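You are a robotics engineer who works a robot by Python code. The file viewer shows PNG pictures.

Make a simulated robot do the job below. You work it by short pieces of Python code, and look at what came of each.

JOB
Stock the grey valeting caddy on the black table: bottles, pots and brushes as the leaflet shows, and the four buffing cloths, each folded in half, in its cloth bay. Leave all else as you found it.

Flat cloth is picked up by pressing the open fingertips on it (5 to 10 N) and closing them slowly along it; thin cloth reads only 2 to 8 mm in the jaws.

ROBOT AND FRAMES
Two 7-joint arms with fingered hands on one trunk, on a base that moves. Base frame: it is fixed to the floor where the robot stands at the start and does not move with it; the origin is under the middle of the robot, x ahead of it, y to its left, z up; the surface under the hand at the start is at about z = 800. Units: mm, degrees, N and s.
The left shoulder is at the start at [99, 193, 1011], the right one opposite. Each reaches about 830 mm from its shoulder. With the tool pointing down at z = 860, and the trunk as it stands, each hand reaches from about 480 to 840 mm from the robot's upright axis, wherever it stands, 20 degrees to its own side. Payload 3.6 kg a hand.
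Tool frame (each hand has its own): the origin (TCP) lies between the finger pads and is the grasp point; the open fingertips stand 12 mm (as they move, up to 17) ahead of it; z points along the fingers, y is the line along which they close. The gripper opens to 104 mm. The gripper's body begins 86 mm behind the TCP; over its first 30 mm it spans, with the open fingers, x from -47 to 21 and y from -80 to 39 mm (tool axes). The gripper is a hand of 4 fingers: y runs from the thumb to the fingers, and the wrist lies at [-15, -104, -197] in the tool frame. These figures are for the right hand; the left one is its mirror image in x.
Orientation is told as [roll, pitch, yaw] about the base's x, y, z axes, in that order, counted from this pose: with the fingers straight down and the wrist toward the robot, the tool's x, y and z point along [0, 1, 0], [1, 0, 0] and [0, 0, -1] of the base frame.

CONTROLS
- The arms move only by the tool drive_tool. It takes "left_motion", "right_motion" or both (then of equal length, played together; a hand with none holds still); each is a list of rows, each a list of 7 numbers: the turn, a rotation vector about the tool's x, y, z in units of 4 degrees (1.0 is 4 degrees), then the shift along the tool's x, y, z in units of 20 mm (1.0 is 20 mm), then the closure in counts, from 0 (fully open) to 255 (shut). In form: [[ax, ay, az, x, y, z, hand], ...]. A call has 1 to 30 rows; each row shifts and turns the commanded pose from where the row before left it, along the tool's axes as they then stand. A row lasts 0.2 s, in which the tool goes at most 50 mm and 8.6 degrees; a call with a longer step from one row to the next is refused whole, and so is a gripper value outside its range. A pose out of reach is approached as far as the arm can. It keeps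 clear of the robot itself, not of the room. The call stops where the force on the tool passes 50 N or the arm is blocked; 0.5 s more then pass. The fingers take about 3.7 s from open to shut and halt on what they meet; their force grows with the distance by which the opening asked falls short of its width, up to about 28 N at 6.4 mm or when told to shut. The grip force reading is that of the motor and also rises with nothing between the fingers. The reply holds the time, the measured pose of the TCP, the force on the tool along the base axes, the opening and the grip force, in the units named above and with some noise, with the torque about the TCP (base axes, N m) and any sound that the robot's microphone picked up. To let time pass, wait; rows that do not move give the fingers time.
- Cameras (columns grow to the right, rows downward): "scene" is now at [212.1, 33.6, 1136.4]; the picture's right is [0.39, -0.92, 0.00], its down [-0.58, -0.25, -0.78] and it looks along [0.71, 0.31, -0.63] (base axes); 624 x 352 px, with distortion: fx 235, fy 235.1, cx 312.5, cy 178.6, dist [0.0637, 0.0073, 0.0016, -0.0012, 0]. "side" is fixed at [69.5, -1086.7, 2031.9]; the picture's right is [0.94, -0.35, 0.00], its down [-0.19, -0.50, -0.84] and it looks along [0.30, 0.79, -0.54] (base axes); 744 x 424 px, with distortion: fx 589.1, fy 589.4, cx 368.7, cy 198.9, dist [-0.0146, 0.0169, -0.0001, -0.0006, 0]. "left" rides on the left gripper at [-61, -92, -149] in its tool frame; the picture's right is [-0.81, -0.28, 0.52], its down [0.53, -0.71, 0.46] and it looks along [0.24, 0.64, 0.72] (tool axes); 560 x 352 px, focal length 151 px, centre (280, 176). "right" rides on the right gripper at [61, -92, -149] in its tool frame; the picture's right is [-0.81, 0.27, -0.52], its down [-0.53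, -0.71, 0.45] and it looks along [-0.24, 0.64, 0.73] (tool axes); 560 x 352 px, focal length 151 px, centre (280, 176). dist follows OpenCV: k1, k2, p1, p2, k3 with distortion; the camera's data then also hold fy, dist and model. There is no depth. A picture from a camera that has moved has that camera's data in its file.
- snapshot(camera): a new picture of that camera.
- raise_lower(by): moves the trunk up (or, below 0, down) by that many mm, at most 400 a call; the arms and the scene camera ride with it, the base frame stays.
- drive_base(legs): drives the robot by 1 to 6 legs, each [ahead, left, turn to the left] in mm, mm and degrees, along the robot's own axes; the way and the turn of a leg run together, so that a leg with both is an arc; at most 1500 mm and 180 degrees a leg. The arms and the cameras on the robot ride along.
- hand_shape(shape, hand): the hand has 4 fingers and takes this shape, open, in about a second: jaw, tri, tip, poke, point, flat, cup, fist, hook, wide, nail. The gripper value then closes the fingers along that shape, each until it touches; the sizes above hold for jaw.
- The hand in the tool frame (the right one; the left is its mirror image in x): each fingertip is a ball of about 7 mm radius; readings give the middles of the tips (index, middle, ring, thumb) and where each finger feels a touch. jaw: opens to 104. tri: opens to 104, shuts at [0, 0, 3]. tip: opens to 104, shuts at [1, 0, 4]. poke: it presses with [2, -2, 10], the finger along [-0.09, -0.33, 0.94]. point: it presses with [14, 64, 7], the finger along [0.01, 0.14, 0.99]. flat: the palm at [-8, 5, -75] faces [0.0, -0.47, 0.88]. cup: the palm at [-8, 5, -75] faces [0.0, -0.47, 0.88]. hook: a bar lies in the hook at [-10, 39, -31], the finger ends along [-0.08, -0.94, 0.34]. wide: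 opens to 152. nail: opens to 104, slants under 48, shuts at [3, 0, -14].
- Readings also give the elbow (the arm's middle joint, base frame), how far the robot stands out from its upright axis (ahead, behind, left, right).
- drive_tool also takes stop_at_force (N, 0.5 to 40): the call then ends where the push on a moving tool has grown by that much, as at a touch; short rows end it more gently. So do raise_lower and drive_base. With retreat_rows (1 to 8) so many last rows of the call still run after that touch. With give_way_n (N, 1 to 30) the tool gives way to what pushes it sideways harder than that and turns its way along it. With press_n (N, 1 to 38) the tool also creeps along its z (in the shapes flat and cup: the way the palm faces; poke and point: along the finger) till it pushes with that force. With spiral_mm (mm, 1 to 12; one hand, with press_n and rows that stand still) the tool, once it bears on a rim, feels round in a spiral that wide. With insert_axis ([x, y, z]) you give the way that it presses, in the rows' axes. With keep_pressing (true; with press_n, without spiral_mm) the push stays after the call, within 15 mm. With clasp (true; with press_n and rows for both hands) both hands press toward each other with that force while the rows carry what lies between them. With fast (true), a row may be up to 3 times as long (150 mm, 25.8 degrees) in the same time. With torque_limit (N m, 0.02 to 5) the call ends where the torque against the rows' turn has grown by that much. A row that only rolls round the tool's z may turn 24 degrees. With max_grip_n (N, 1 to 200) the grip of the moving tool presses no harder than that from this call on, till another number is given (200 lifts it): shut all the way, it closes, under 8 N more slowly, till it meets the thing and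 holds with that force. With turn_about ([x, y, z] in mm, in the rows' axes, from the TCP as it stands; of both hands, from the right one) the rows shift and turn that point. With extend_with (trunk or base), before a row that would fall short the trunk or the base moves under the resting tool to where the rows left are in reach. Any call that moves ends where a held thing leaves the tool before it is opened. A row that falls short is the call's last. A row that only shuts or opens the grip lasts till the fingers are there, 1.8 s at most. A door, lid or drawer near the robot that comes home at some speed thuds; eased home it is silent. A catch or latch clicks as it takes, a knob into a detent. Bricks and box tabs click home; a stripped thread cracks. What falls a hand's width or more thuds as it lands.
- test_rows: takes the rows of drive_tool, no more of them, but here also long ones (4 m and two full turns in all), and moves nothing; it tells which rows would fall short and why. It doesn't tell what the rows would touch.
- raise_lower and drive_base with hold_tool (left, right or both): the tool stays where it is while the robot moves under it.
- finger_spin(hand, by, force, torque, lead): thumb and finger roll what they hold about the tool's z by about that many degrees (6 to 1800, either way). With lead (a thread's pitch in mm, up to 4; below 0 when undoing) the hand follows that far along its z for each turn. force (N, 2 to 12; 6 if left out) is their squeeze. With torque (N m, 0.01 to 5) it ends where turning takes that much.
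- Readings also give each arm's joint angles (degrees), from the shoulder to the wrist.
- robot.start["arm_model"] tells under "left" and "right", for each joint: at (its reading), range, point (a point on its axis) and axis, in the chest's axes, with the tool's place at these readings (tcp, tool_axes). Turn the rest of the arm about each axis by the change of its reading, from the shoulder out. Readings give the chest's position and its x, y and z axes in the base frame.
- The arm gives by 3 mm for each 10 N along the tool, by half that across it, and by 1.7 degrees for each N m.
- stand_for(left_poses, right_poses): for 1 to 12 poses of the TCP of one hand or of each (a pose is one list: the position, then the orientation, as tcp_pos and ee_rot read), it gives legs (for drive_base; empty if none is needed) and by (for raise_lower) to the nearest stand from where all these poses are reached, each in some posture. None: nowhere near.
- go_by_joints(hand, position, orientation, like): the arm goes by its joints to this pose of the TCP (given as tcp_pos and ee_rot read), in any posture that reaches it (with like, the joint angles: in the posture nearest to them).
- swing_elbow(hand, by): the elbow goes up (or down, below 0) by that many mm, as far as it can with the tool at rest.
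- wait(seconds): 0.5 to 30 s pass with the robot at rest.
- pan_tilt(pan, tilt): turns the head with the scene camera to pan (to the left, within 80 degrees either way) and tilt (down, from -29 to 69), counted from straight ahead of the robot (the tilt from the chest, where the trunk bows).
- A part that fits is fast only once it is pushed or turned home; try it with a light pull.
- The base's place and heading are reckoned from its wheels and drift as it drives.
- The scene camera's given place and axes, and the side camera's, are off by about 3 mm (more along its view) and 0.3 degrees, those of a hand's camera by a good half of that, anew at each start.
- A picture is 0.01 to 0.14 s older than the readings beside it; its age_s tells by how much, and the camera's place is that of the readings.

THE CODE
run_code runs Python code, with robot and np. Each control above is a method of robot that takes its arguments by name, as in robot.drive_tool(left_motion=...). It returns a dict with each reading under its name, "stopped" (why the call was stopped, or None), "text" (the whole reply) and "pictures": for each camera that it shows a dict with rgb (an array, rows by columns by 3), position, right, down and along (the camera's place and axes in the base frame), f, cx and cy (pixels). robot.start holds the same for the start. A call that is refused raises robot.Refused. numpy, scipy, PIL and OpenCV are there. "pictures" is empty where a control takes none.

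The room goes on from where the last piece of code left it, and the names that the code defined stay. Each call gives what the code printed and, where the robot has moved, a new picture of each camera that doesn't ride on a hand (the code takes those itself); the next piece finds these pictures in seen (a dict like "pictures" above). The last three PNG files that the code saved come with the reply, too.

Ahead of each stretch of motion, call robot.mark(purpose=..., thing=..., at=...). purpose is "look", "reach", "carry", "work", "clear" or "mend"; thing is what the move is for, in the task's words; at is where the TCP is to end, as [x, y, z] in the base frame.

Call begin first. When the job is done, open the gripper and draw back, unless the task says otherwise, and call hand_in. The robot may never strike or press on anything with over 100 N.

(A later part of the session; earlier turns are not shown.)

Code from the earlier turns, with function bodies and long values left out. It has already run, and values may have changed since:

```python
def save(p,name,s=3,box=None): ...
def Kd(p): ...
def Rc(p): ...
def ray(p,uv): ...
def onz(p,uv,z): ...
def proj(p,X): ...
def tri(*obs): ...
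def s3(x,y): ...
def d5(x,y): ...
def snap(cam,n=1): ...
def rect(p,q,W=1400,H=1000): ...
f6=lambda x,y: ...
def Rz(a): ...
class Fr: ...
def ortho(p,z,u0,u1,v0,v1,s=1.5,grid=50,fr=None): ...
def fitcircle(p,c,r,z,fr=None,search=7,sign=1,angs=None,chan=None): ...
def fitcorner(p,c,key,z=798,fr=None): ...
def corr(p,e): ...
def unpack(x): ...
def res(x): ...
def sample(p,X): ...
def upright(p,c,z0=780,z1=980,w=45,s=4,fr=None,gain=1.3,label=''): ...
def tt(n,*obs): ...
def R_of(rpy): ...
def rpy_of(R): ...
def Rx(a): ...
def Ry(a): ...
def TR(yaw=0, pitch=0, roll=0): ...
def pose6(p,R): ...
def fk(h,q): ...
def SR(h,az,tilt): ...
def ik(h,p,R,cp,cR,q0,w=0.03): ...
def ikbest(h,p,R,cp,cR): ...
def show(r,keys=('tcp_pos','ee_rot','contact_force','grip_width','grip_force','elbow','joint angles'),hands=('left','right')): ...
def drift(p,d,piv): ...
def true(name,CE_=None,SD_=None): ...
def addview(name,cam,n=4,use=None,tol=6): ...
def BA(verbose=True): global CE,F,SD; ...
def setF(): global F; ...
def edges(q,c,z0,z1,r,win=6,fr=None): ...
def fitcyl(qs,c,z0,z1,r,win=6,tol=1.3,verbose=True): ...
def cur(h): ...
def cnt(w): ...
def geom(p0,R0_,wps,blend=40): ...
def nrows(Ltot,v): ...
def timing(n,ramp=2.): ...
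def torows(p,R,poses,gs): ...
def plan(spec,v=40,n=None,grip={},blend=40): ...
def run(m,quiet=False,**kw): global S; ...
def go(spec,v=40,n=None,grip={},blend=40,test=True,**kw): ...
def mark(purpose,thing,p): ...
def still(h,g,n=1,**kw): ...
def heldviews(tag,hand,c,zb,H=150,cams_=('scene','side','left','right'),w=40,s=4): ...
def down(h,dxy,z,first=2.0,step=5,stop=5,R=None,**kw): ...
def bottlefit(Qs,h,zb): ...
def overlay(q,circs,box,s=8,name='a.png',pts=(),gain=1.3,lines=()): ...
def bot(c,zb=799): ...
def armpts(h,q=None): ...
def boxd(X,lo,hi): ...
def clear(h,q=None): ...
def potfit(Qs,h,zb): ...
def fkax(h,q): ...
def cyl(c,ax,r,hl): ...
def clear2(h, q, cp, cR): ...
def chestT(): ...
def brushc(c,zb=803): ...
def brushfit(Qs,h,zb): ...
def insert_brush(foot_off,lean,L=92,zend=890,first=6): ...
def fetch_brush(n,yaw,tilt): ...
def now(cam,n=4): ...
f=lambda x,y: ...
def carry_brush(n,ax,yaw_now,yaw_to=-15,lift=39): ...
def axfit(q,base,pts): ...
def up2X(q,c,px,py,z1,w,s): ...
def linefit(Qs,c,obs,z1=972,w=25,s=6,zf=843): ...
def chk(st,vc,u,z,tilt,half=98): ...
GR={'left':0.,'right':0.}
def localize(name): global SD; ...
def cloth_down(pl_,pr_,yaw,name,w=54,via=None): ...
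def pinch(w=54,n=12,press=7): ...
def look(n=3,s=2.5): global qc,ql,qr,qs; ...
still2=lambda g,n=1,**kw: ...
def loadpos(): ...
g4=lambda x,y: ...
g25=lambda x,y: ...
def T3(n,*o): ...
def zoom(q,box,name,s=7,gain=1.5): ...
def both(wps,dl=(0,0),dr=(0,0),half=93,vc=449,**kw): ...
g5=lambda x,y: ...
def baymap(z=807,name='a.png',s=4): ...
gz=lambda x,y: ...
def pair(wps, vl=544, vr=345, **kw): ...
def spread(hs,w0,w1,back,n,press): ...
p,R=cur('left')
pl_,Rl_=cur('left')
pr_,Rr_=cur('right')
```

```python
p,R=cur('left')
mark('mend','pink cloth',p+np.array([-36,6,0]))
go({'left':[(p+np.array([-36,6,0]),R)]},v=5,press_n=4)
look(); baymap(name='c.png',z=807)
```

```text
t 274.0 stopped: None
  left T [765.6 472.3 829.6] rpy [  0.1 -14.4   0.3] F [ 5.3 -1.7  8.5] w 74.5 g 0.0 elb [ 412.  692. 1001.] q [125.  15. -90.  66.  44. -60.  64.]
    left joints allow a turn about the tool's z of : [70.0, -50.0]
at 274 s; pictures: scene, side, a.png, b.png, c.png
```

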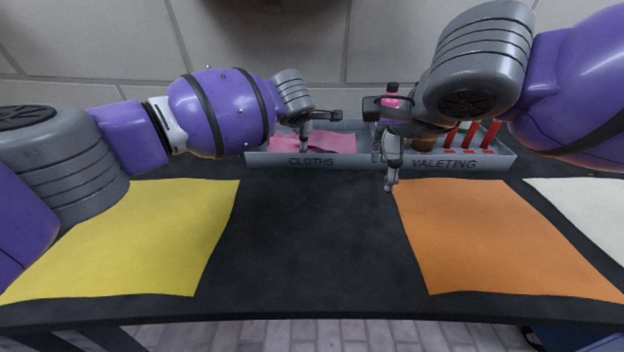

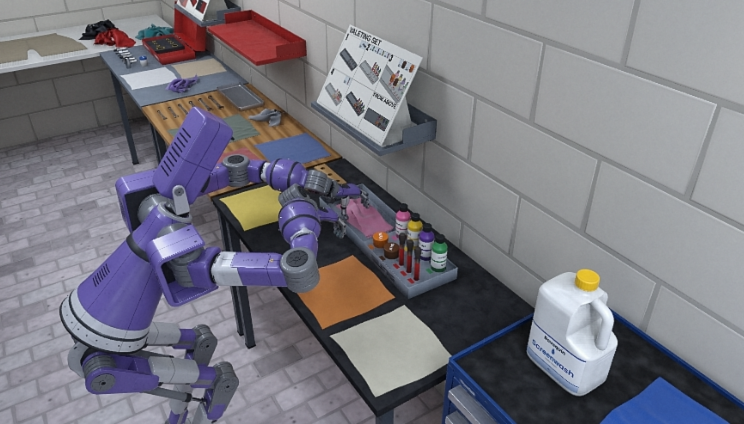

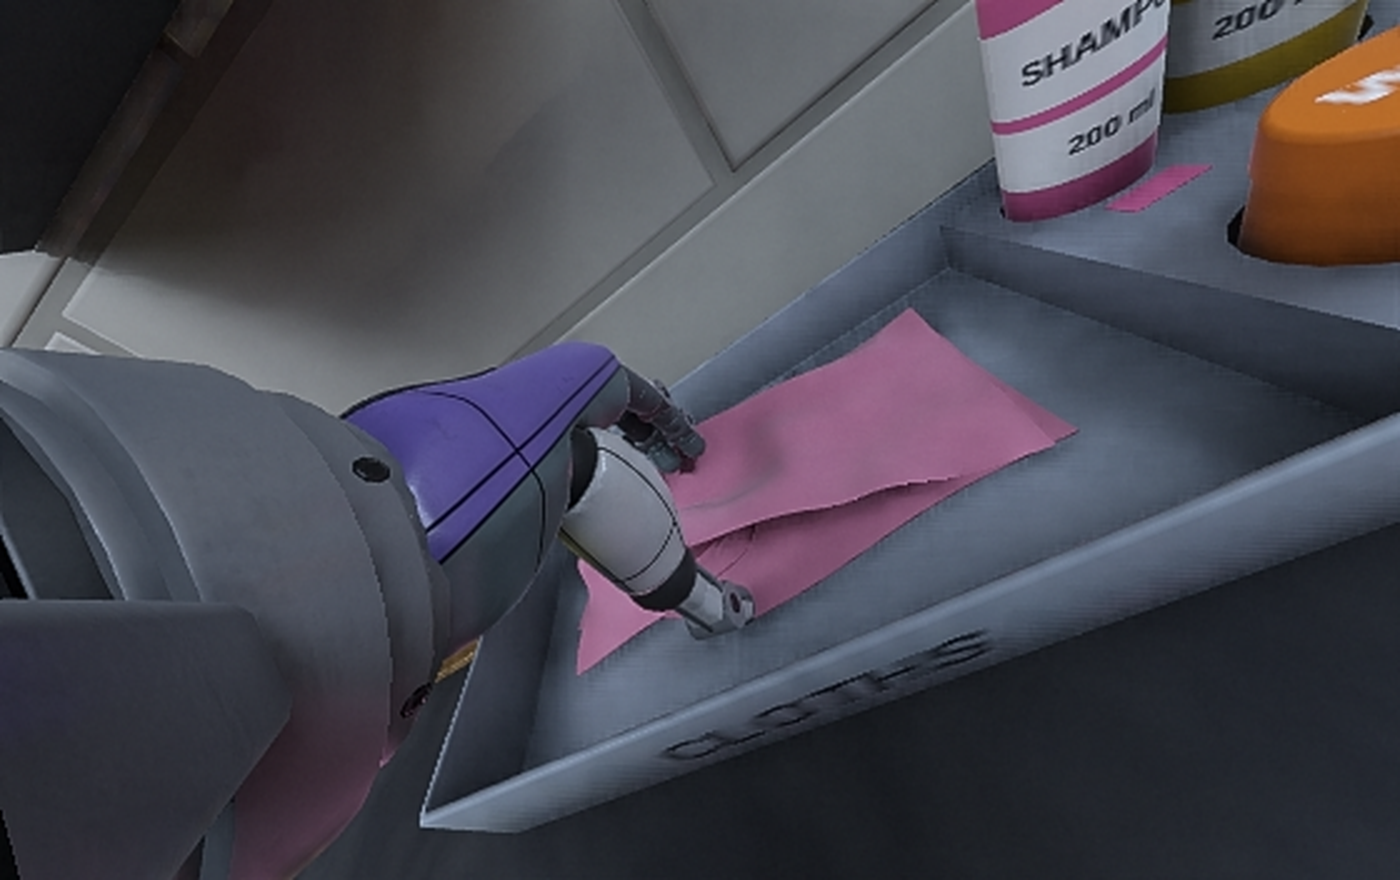

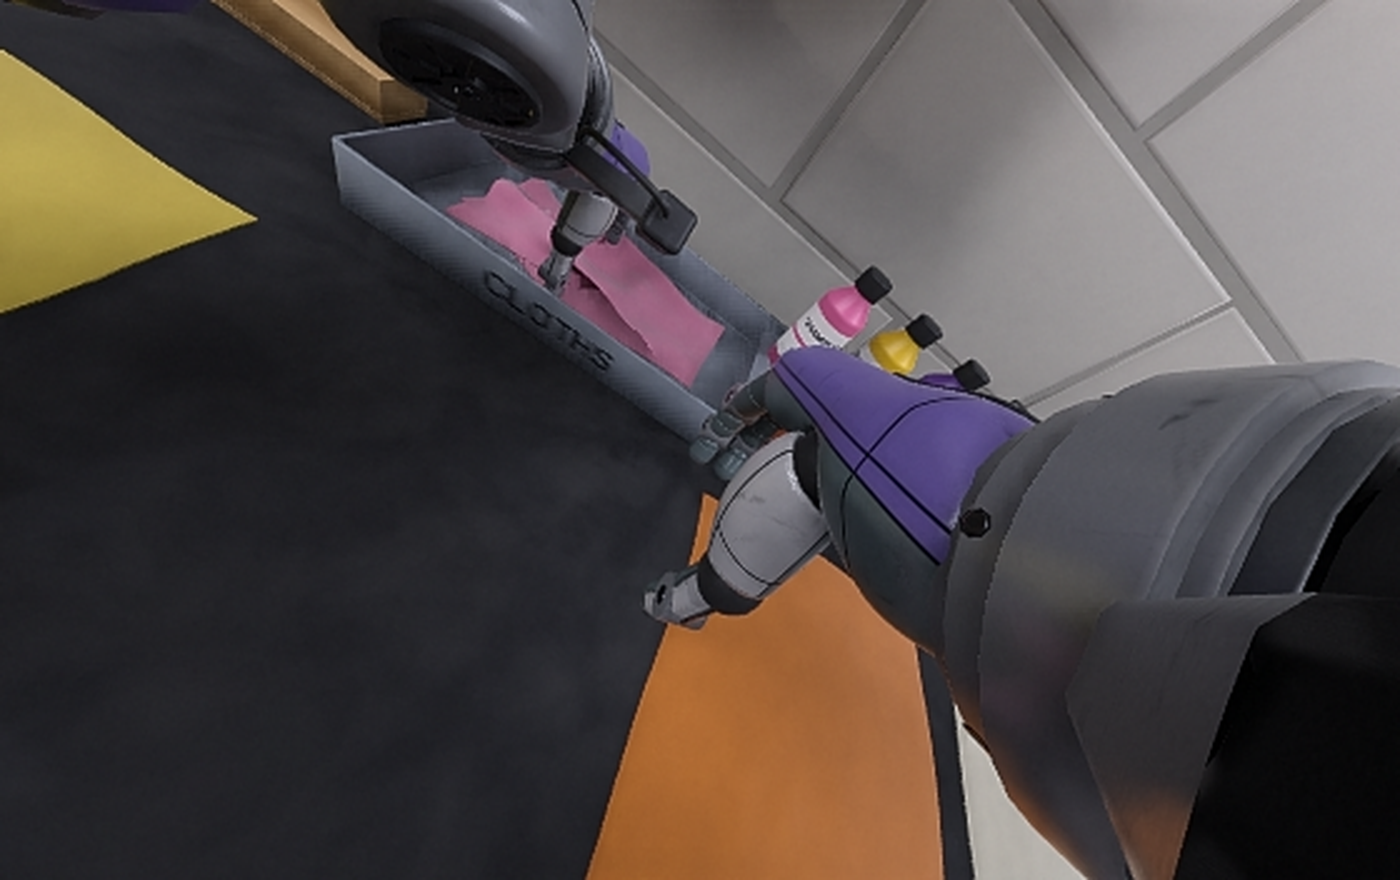

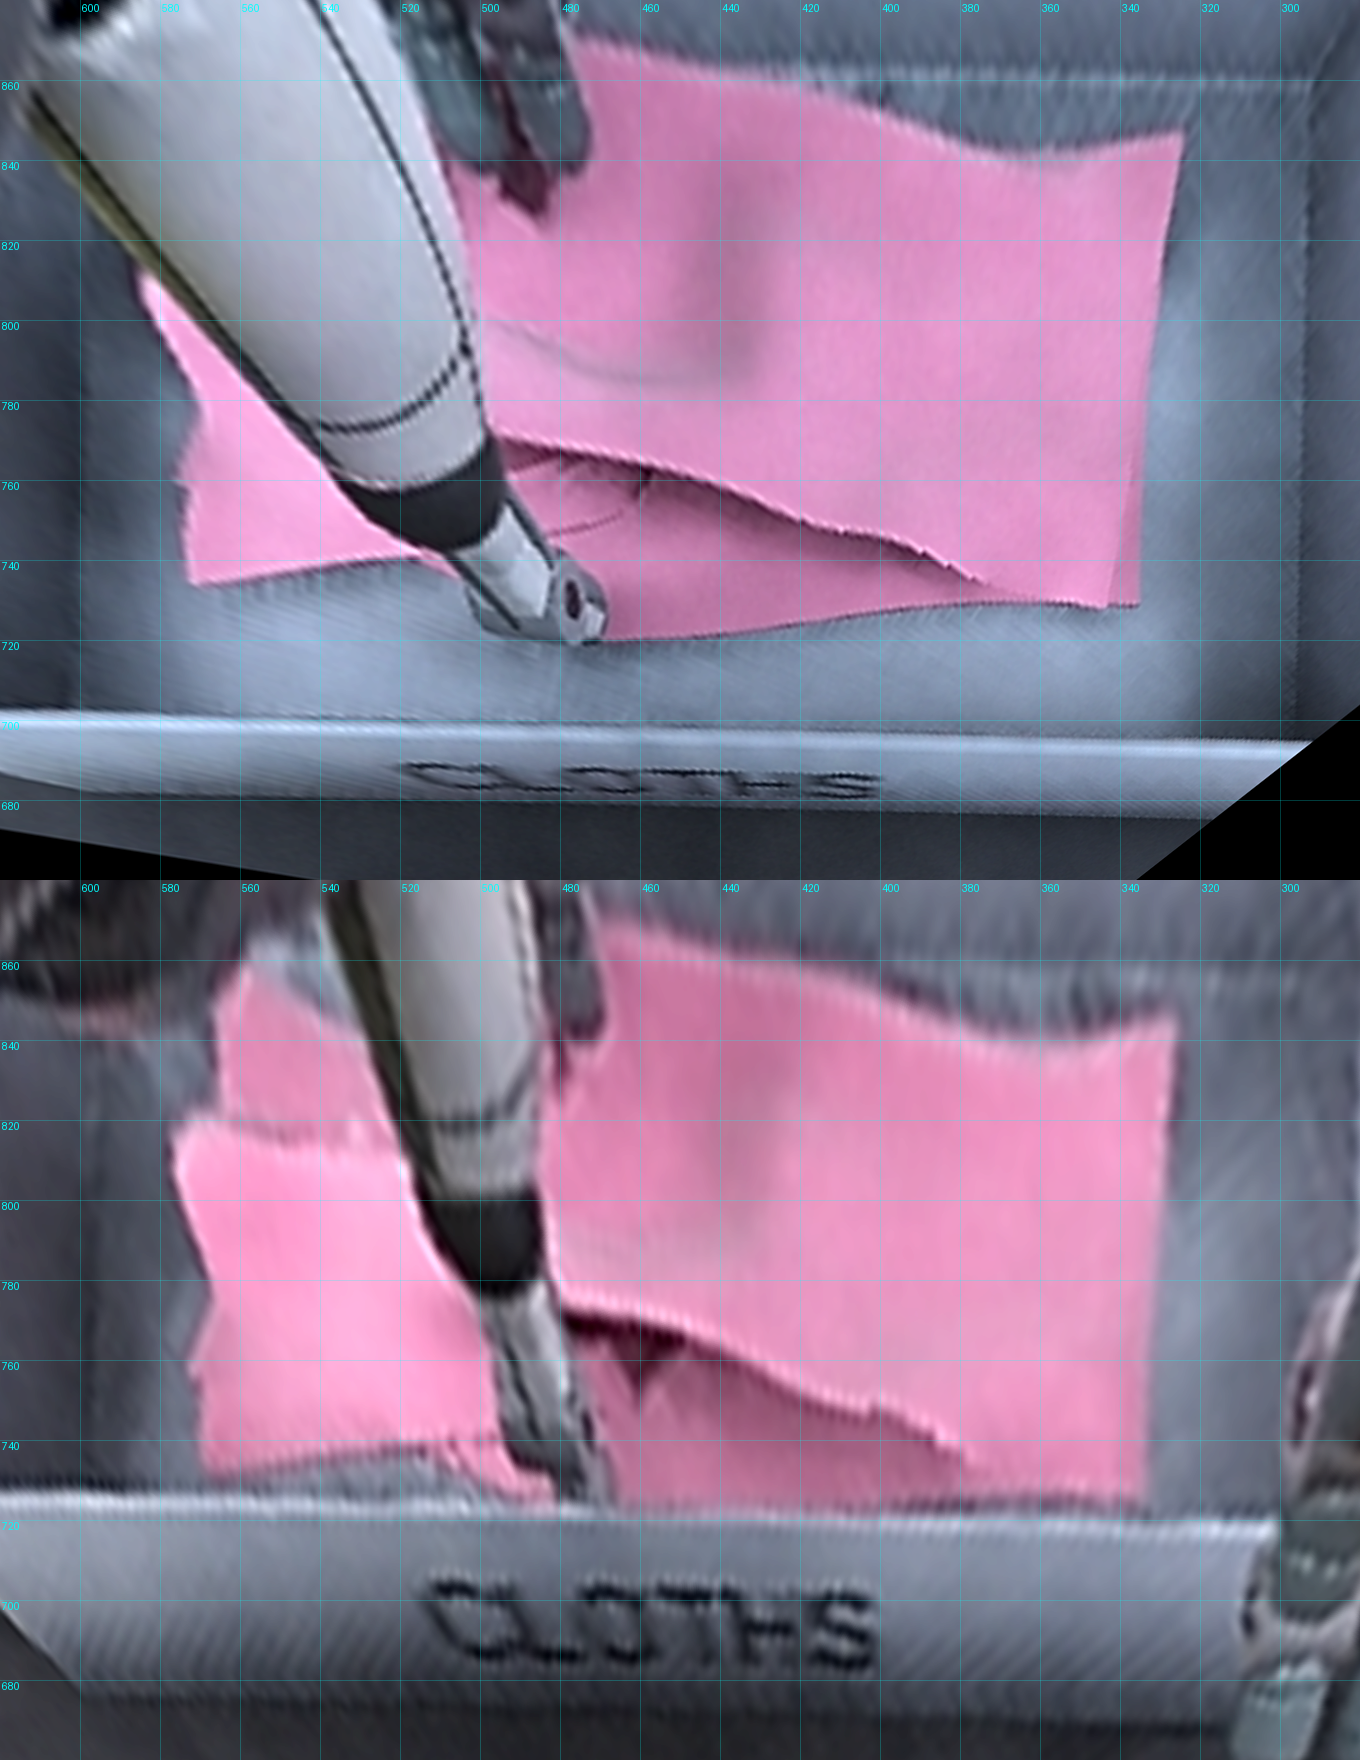

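```python
mark('mend','pink cloth',(775,545,885))
go({'left':[((770,476,865),TR(0,-12),20),((778,548,885),TR(0,-3))]},v=20)
look(); baymap(name='c.png',z=809)
```

```text
t 276.2 stopped: None
  left T [776.7 548.2 880.1] rpy [ 0.  -3.3 -0.3] F [-0.4 -0.3  0. ] w 72.2 g 0.0 elb [ 410.  701. 1030.] q [130.  16. -82.  51.  63. -65.  37.]
    left joints allow a turn about the tool's z of : [40.0, -40.0]
at 276 s; pictures: scene, side, a.png, b.png, c.png
```

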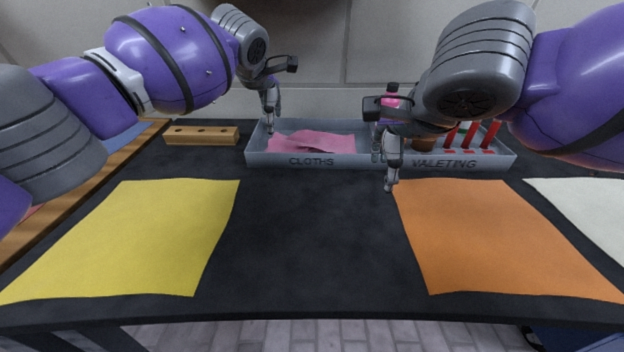

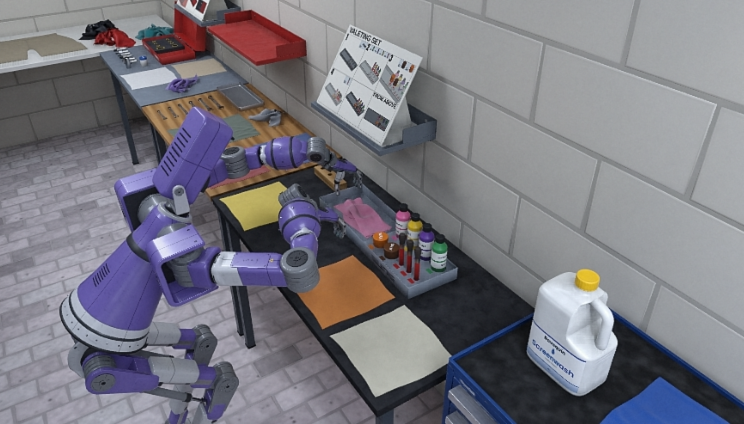

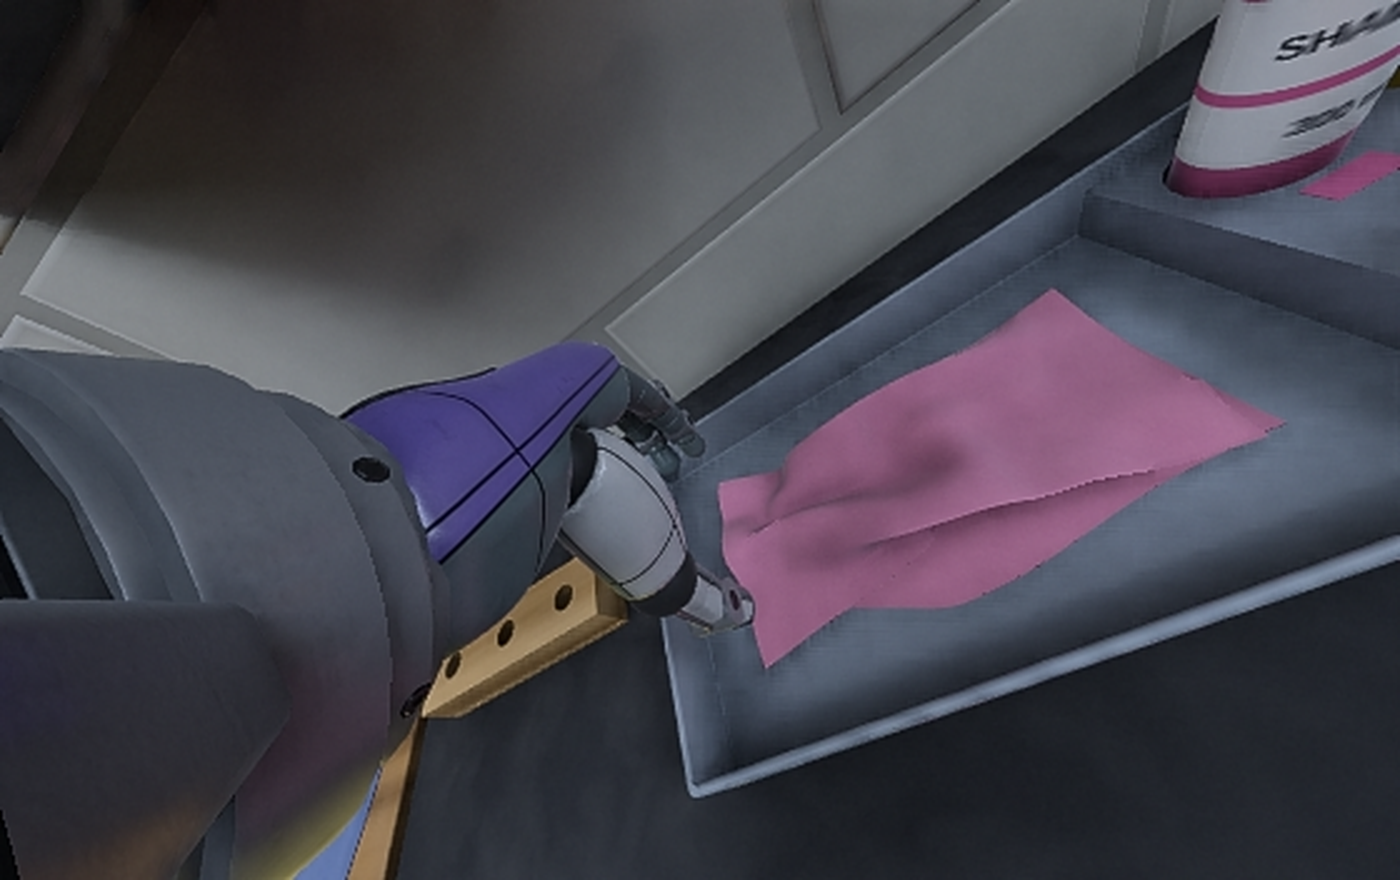

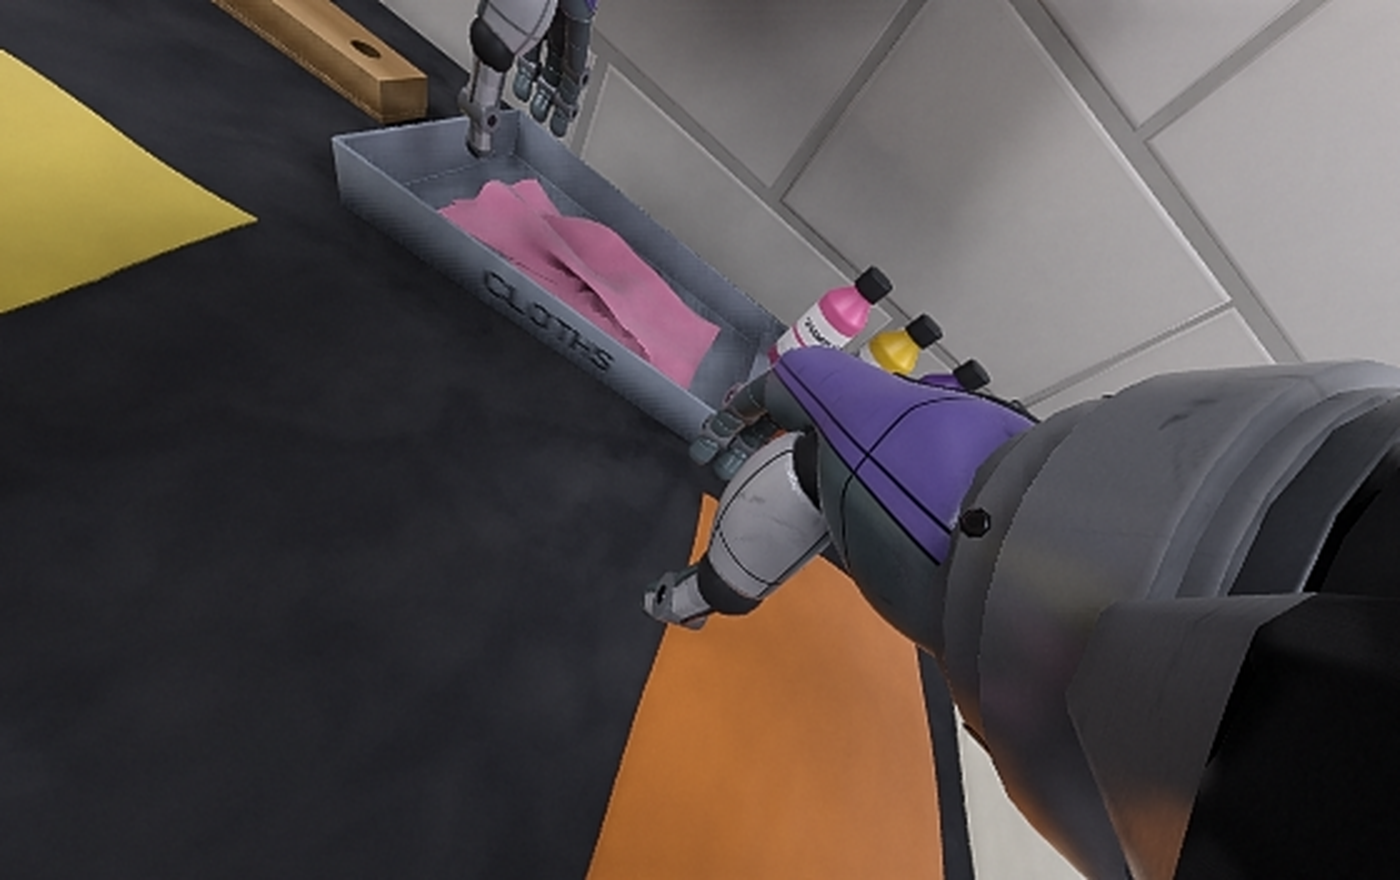

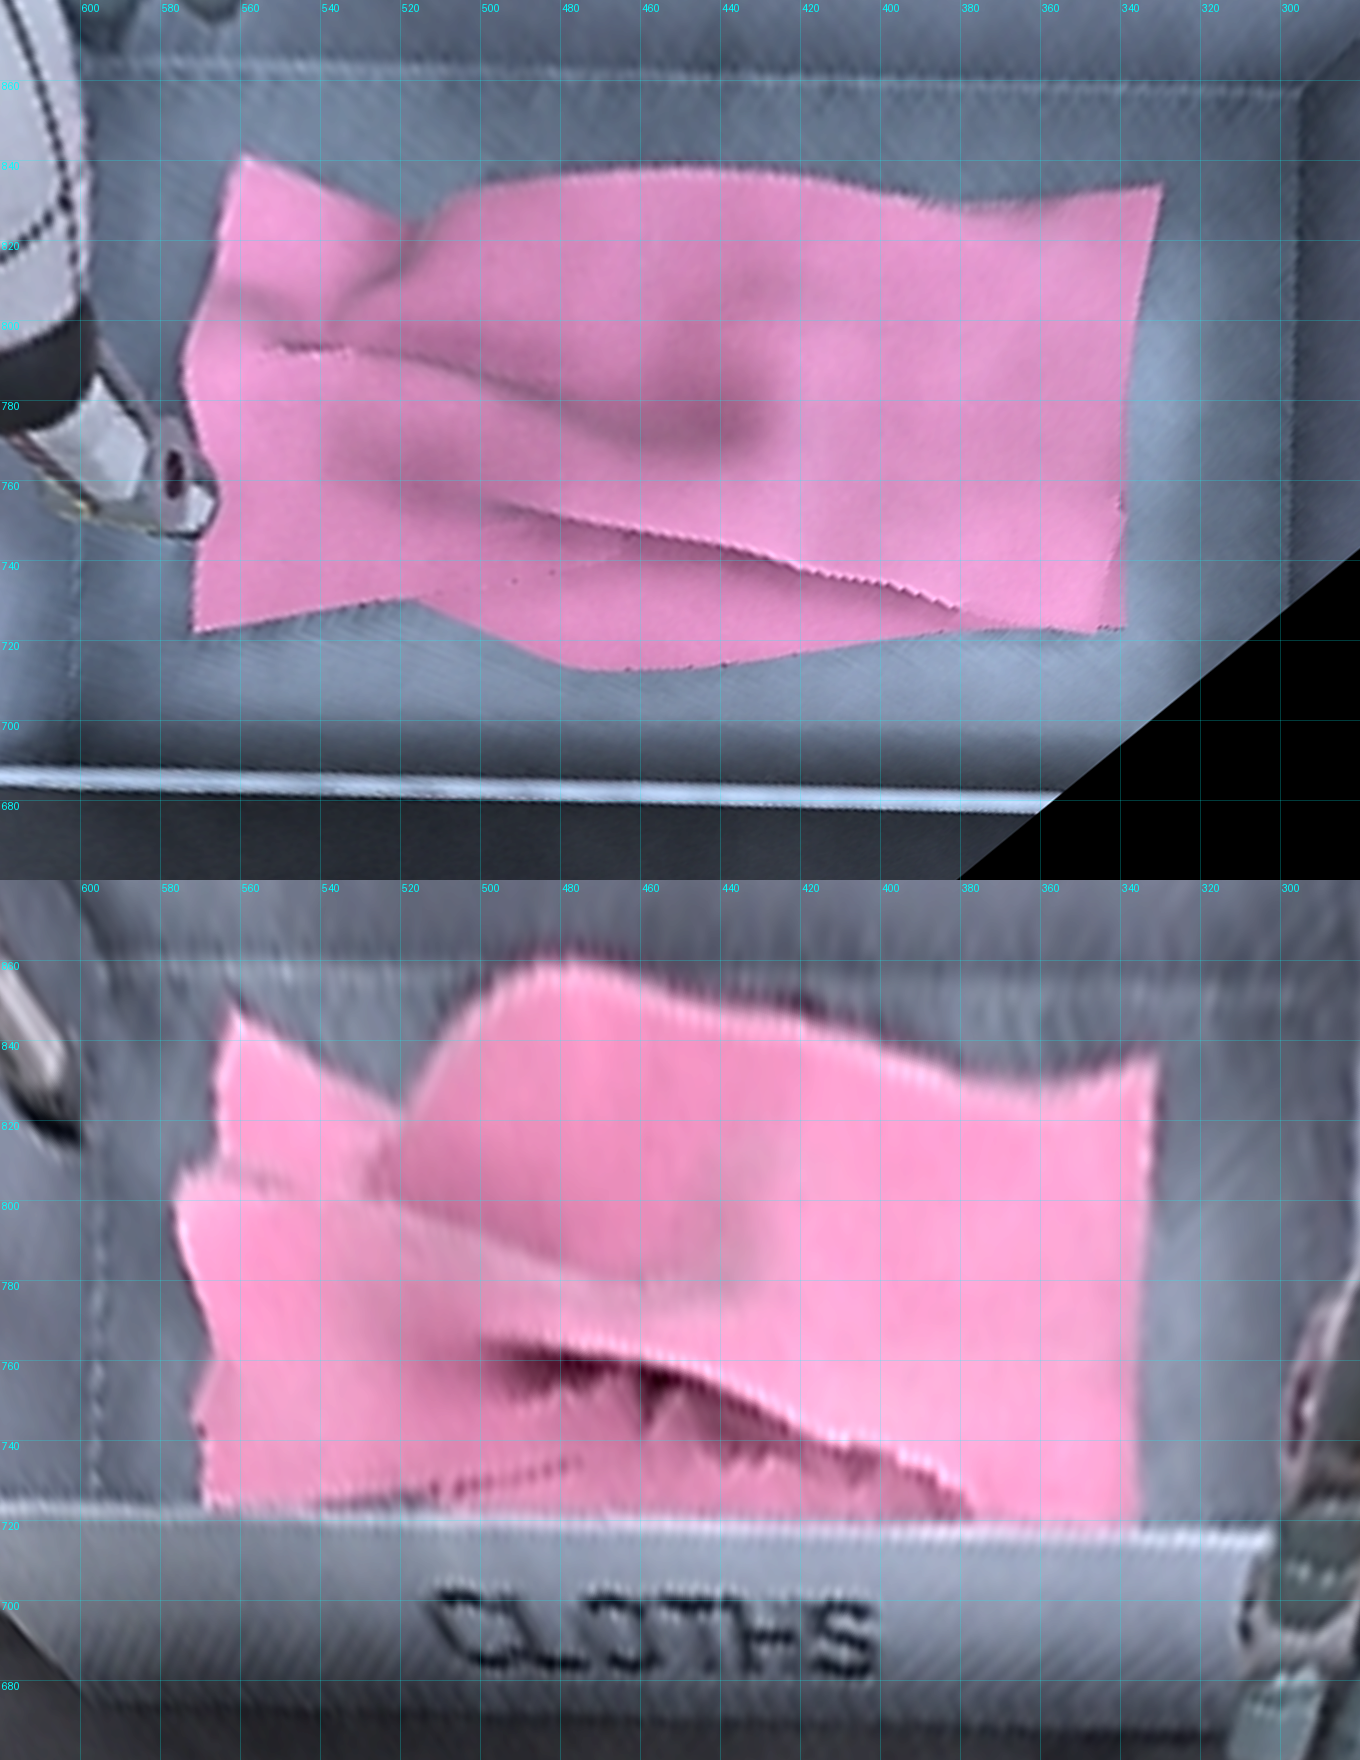

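```python
mark('mend','pink cloth',(763,486,835))
go({'left':[((778,492,872),TR(0,-17),20),((780,486,848),TR(0,-20),8),((783,486,838),TR(0,-20))]},v=18)
still('left',GR['left'],3,press_n=3.5)
p,R=cur('left')
go({'left':[(p+np.array([-20,0,0]),R)]},v=5,press_n=3.5)
look(); baymap(name='c.png',z=809)
```

```text
t 278.3 stopped: None
  left T [783.  486.1 837.8] rpy [  0.2 -19.6   0.2] F [-0.5 -0.4  0.3] w 72.2 g 0.0 elb [410. 701. 996.] q [124.  16. -89.  66.  38. -57.  66.]
    left joints allow a turn about the tool's z of : [40.0, -60.0]
t 279.3 stopped: None
  left T [784.5 486.3 834.8] rpy [  0.2 -19.6   0.2] F [-1.  -0.2  1.5] w 72.2 g 0.1 elb [410. 699. 994.] q [124.  16. -89.  66.  38. -56.  66.]
    left_mean force : [-0.41, -0.43, 0.47]
    right_mean force : [-0.19, -0.31, -0.34]
    left joints allow a turn about the tool's z of : [40.0, -60.0]
t 281.0 stopped: None
  left T [766.5 485.9 833.8] rpy [  0.1 -19.6   0.3] F [ 2.4 -0.5  7.3] w 71.3 g 0.1 elb [407. 713. 992.] q [124.  19. -89.  72.  36. -60.  69.]
    left joints allow a turn about the tool's z of : [40.0, -60.0]
at 281 s; pictures: scene, side, a.png, b.png, c.png
```

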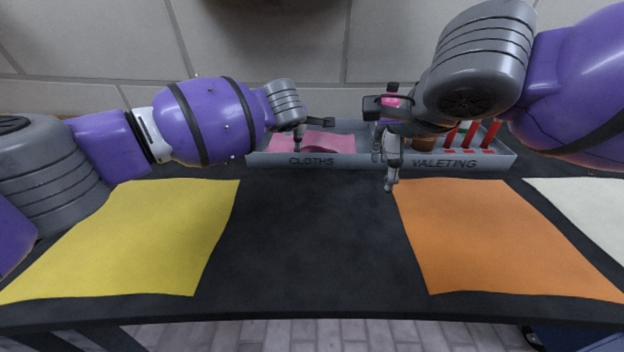

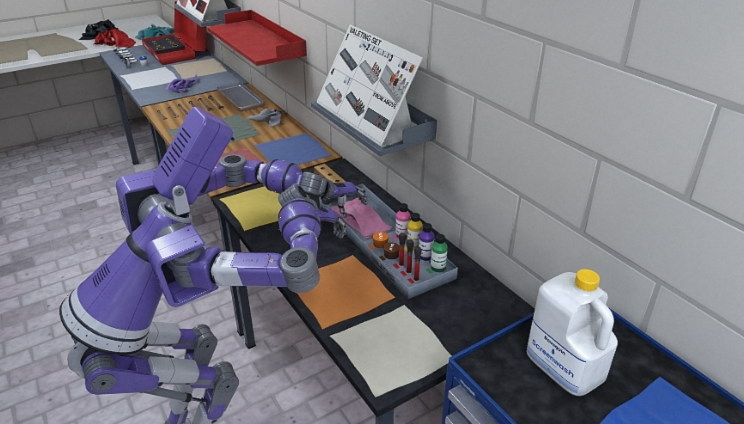

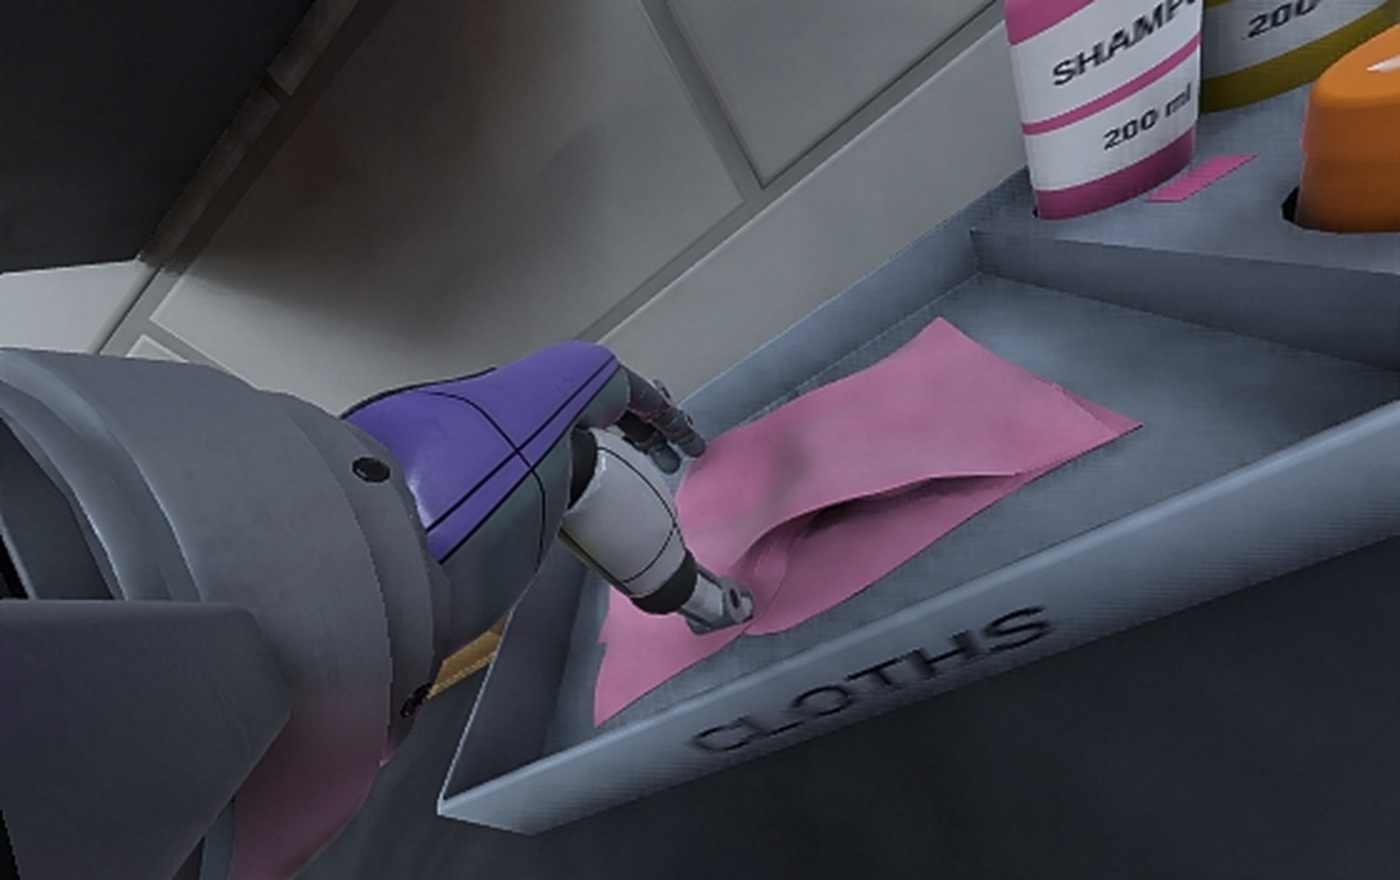

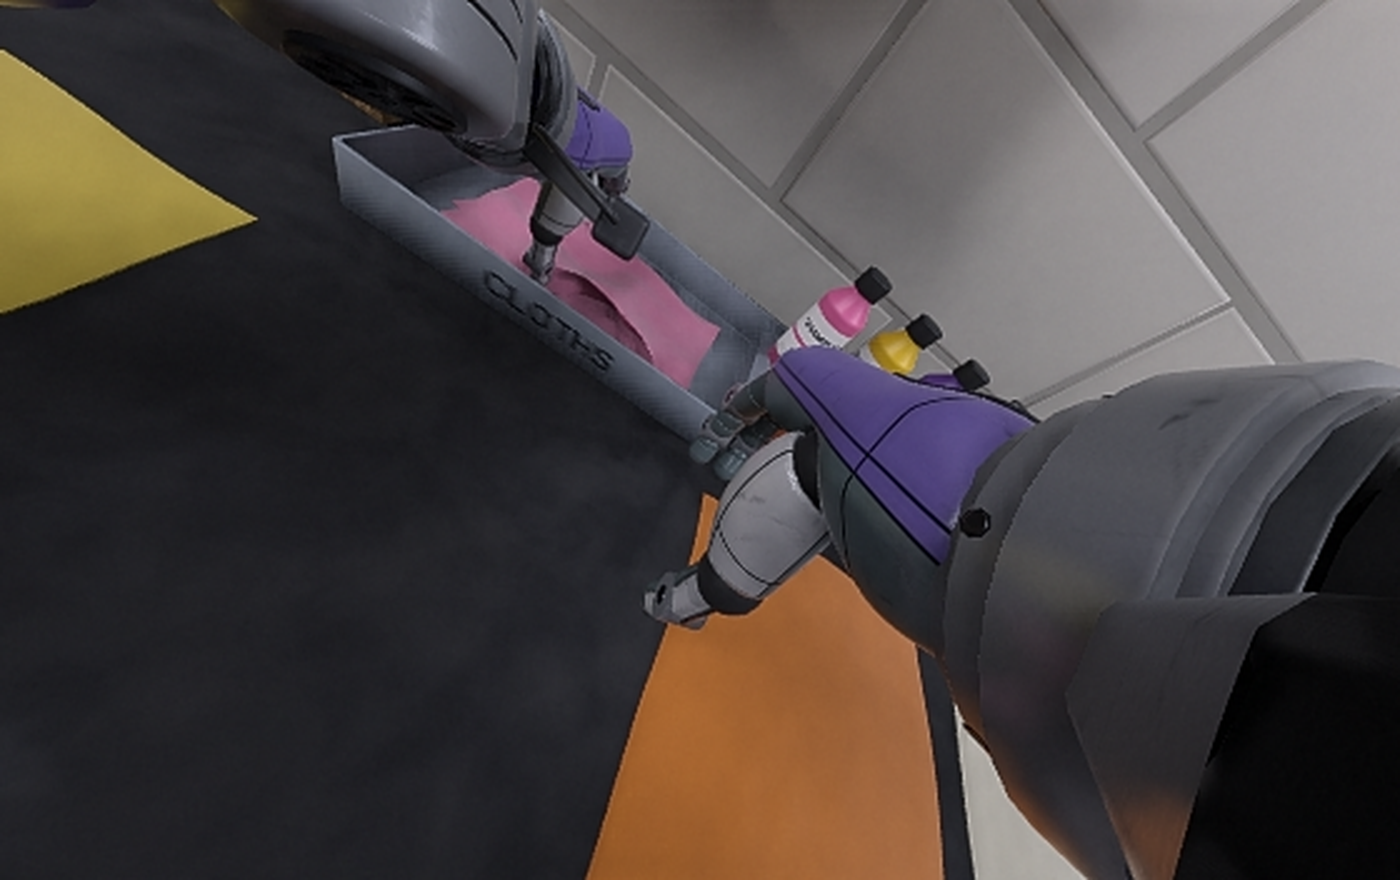

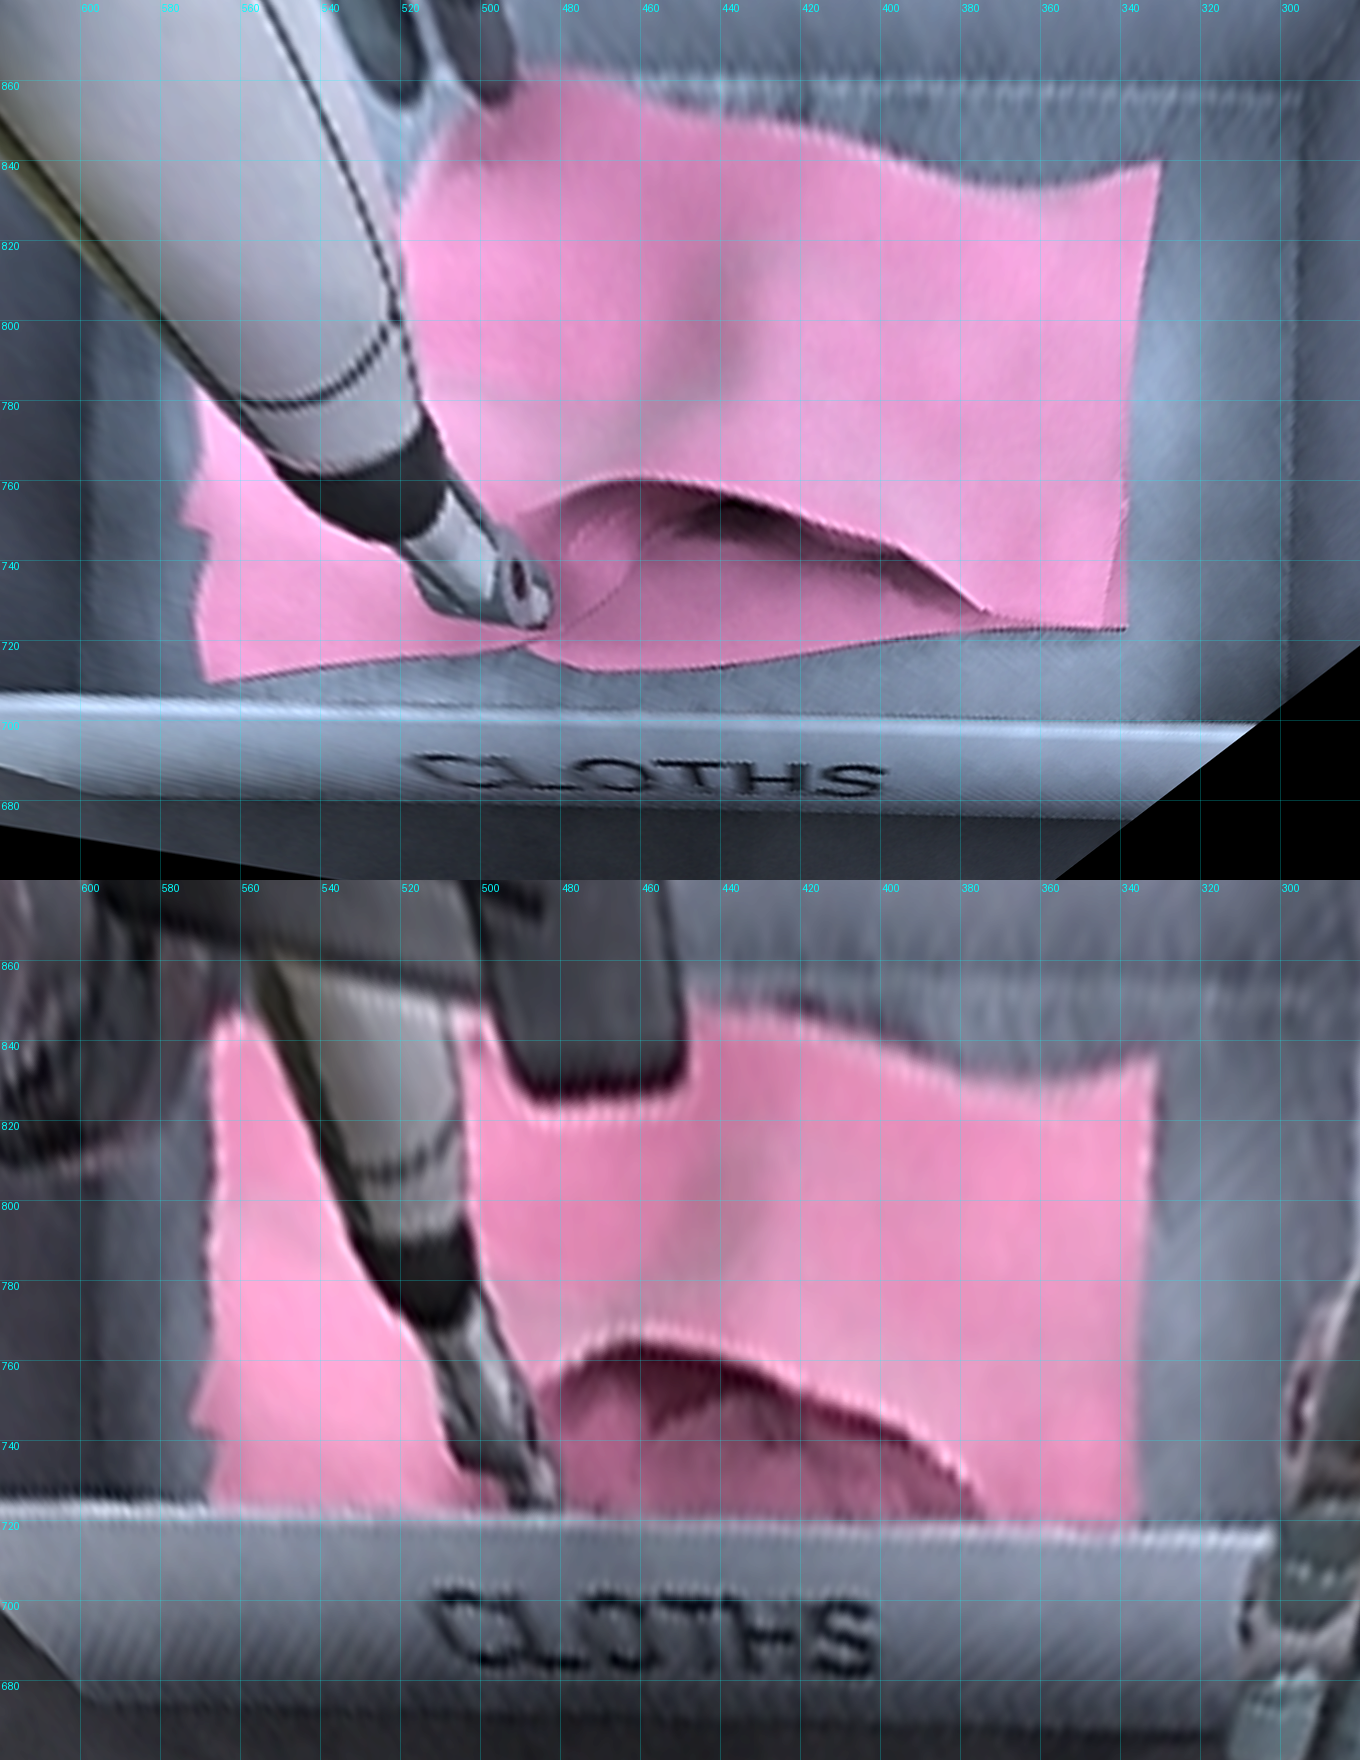

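```python
mark('mend','pink cloth',(778,455,822))
go({'left':[((768,490,868),TR(0,-15),20),((773,552,868),TR(0,-3),20),((773,552,824),TR(0,-1.3))],
    'right':[((700,350,885),TR(0,-1),40),((783,358,870),TR(0,-0.5),25),((783,358,825),TR(0,-0.3))]},n=13,grip={'left':([0,0.3,0.6,1],[GR['left'],GR['left'],cnt(64),cnt(64)]),'right':cnt(64)})
gl,gr=GR['left'],GR['right']
run({'left_motion':[[0,0,0,0,0,0,gl]]*5,'right_motion':[[0,0,0,0,0,0,gr]]*5},press_n=7)
loadpos()
look(); baymap(name='c.png',z=809)
```

```text
t 284.9 stopped: None
  left T [772.6 551.6 820.2] rpy [-0.1 -1.3 -0.1] F [-0.6 -0.3  0.5] w 65.0 g 0.1 elb [ 409.  704. 1002.] q [125.  17. -83.  52.  61. -62.  39.]
  right T [782.8 358.4 826.1] rpy [-0.1 -0.4 -0.2] F [-0.1 -0.2 -0.1] w 65.0 g 0.1 elb [ 417.  218. 1009.] q [ 126.   12.  -84.   44. -116.   62. -143.]
    left joints allow a turn about the tool's z of : [40.0, -40.0]
    right joints allow a turn about the tool's z of : [30.0, -20.0]
t 286.4 stopped: None
  left T [772.  551.6 819.3] rpy [-0.2 -1.2 -0. ] F [-0.3 -0.3  6.1] w 64.4 g 0.0 elb [ 409.  703. 1001.] q [124.  17. -83.  51.  61. -62.  39.]
  right T [782.3 359.1 818. ] rpy [ 0.  -0.2 -0.2] F [-0.3  0.4  6.1] w 64.7 g 0.1 elb [ 417.  220. 1005.] q [ 125.   12.  -84.   43. -116.   61. -144.]
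    left_mean force : [-0.14, -0.37, 5.54]
    right_mean force : [-0.02, -0.13, 3.28]
    left joints allow a turn about the tool's z of : [40.0, -40.0]
    right joints allow a turn about the tool's z of : [30.0, -20.0]
left load at du -5 dv 9 [[-5.6, 39.2, 3.3], [11.3, 38.9, 5.0], [26.4, 40.0, -0.2], [0.4, -40.0, 3.4]] None
right load at du -36 dv -3 [[5.7, 39.0, 4.0], [-10.6, 40.9, 3.4], [-27.5, 39.9, -0.5], [-0.4, -40.0, 2.7]] None
at 286 s; pictures: scene, side, a.png, b.png, c.png
```

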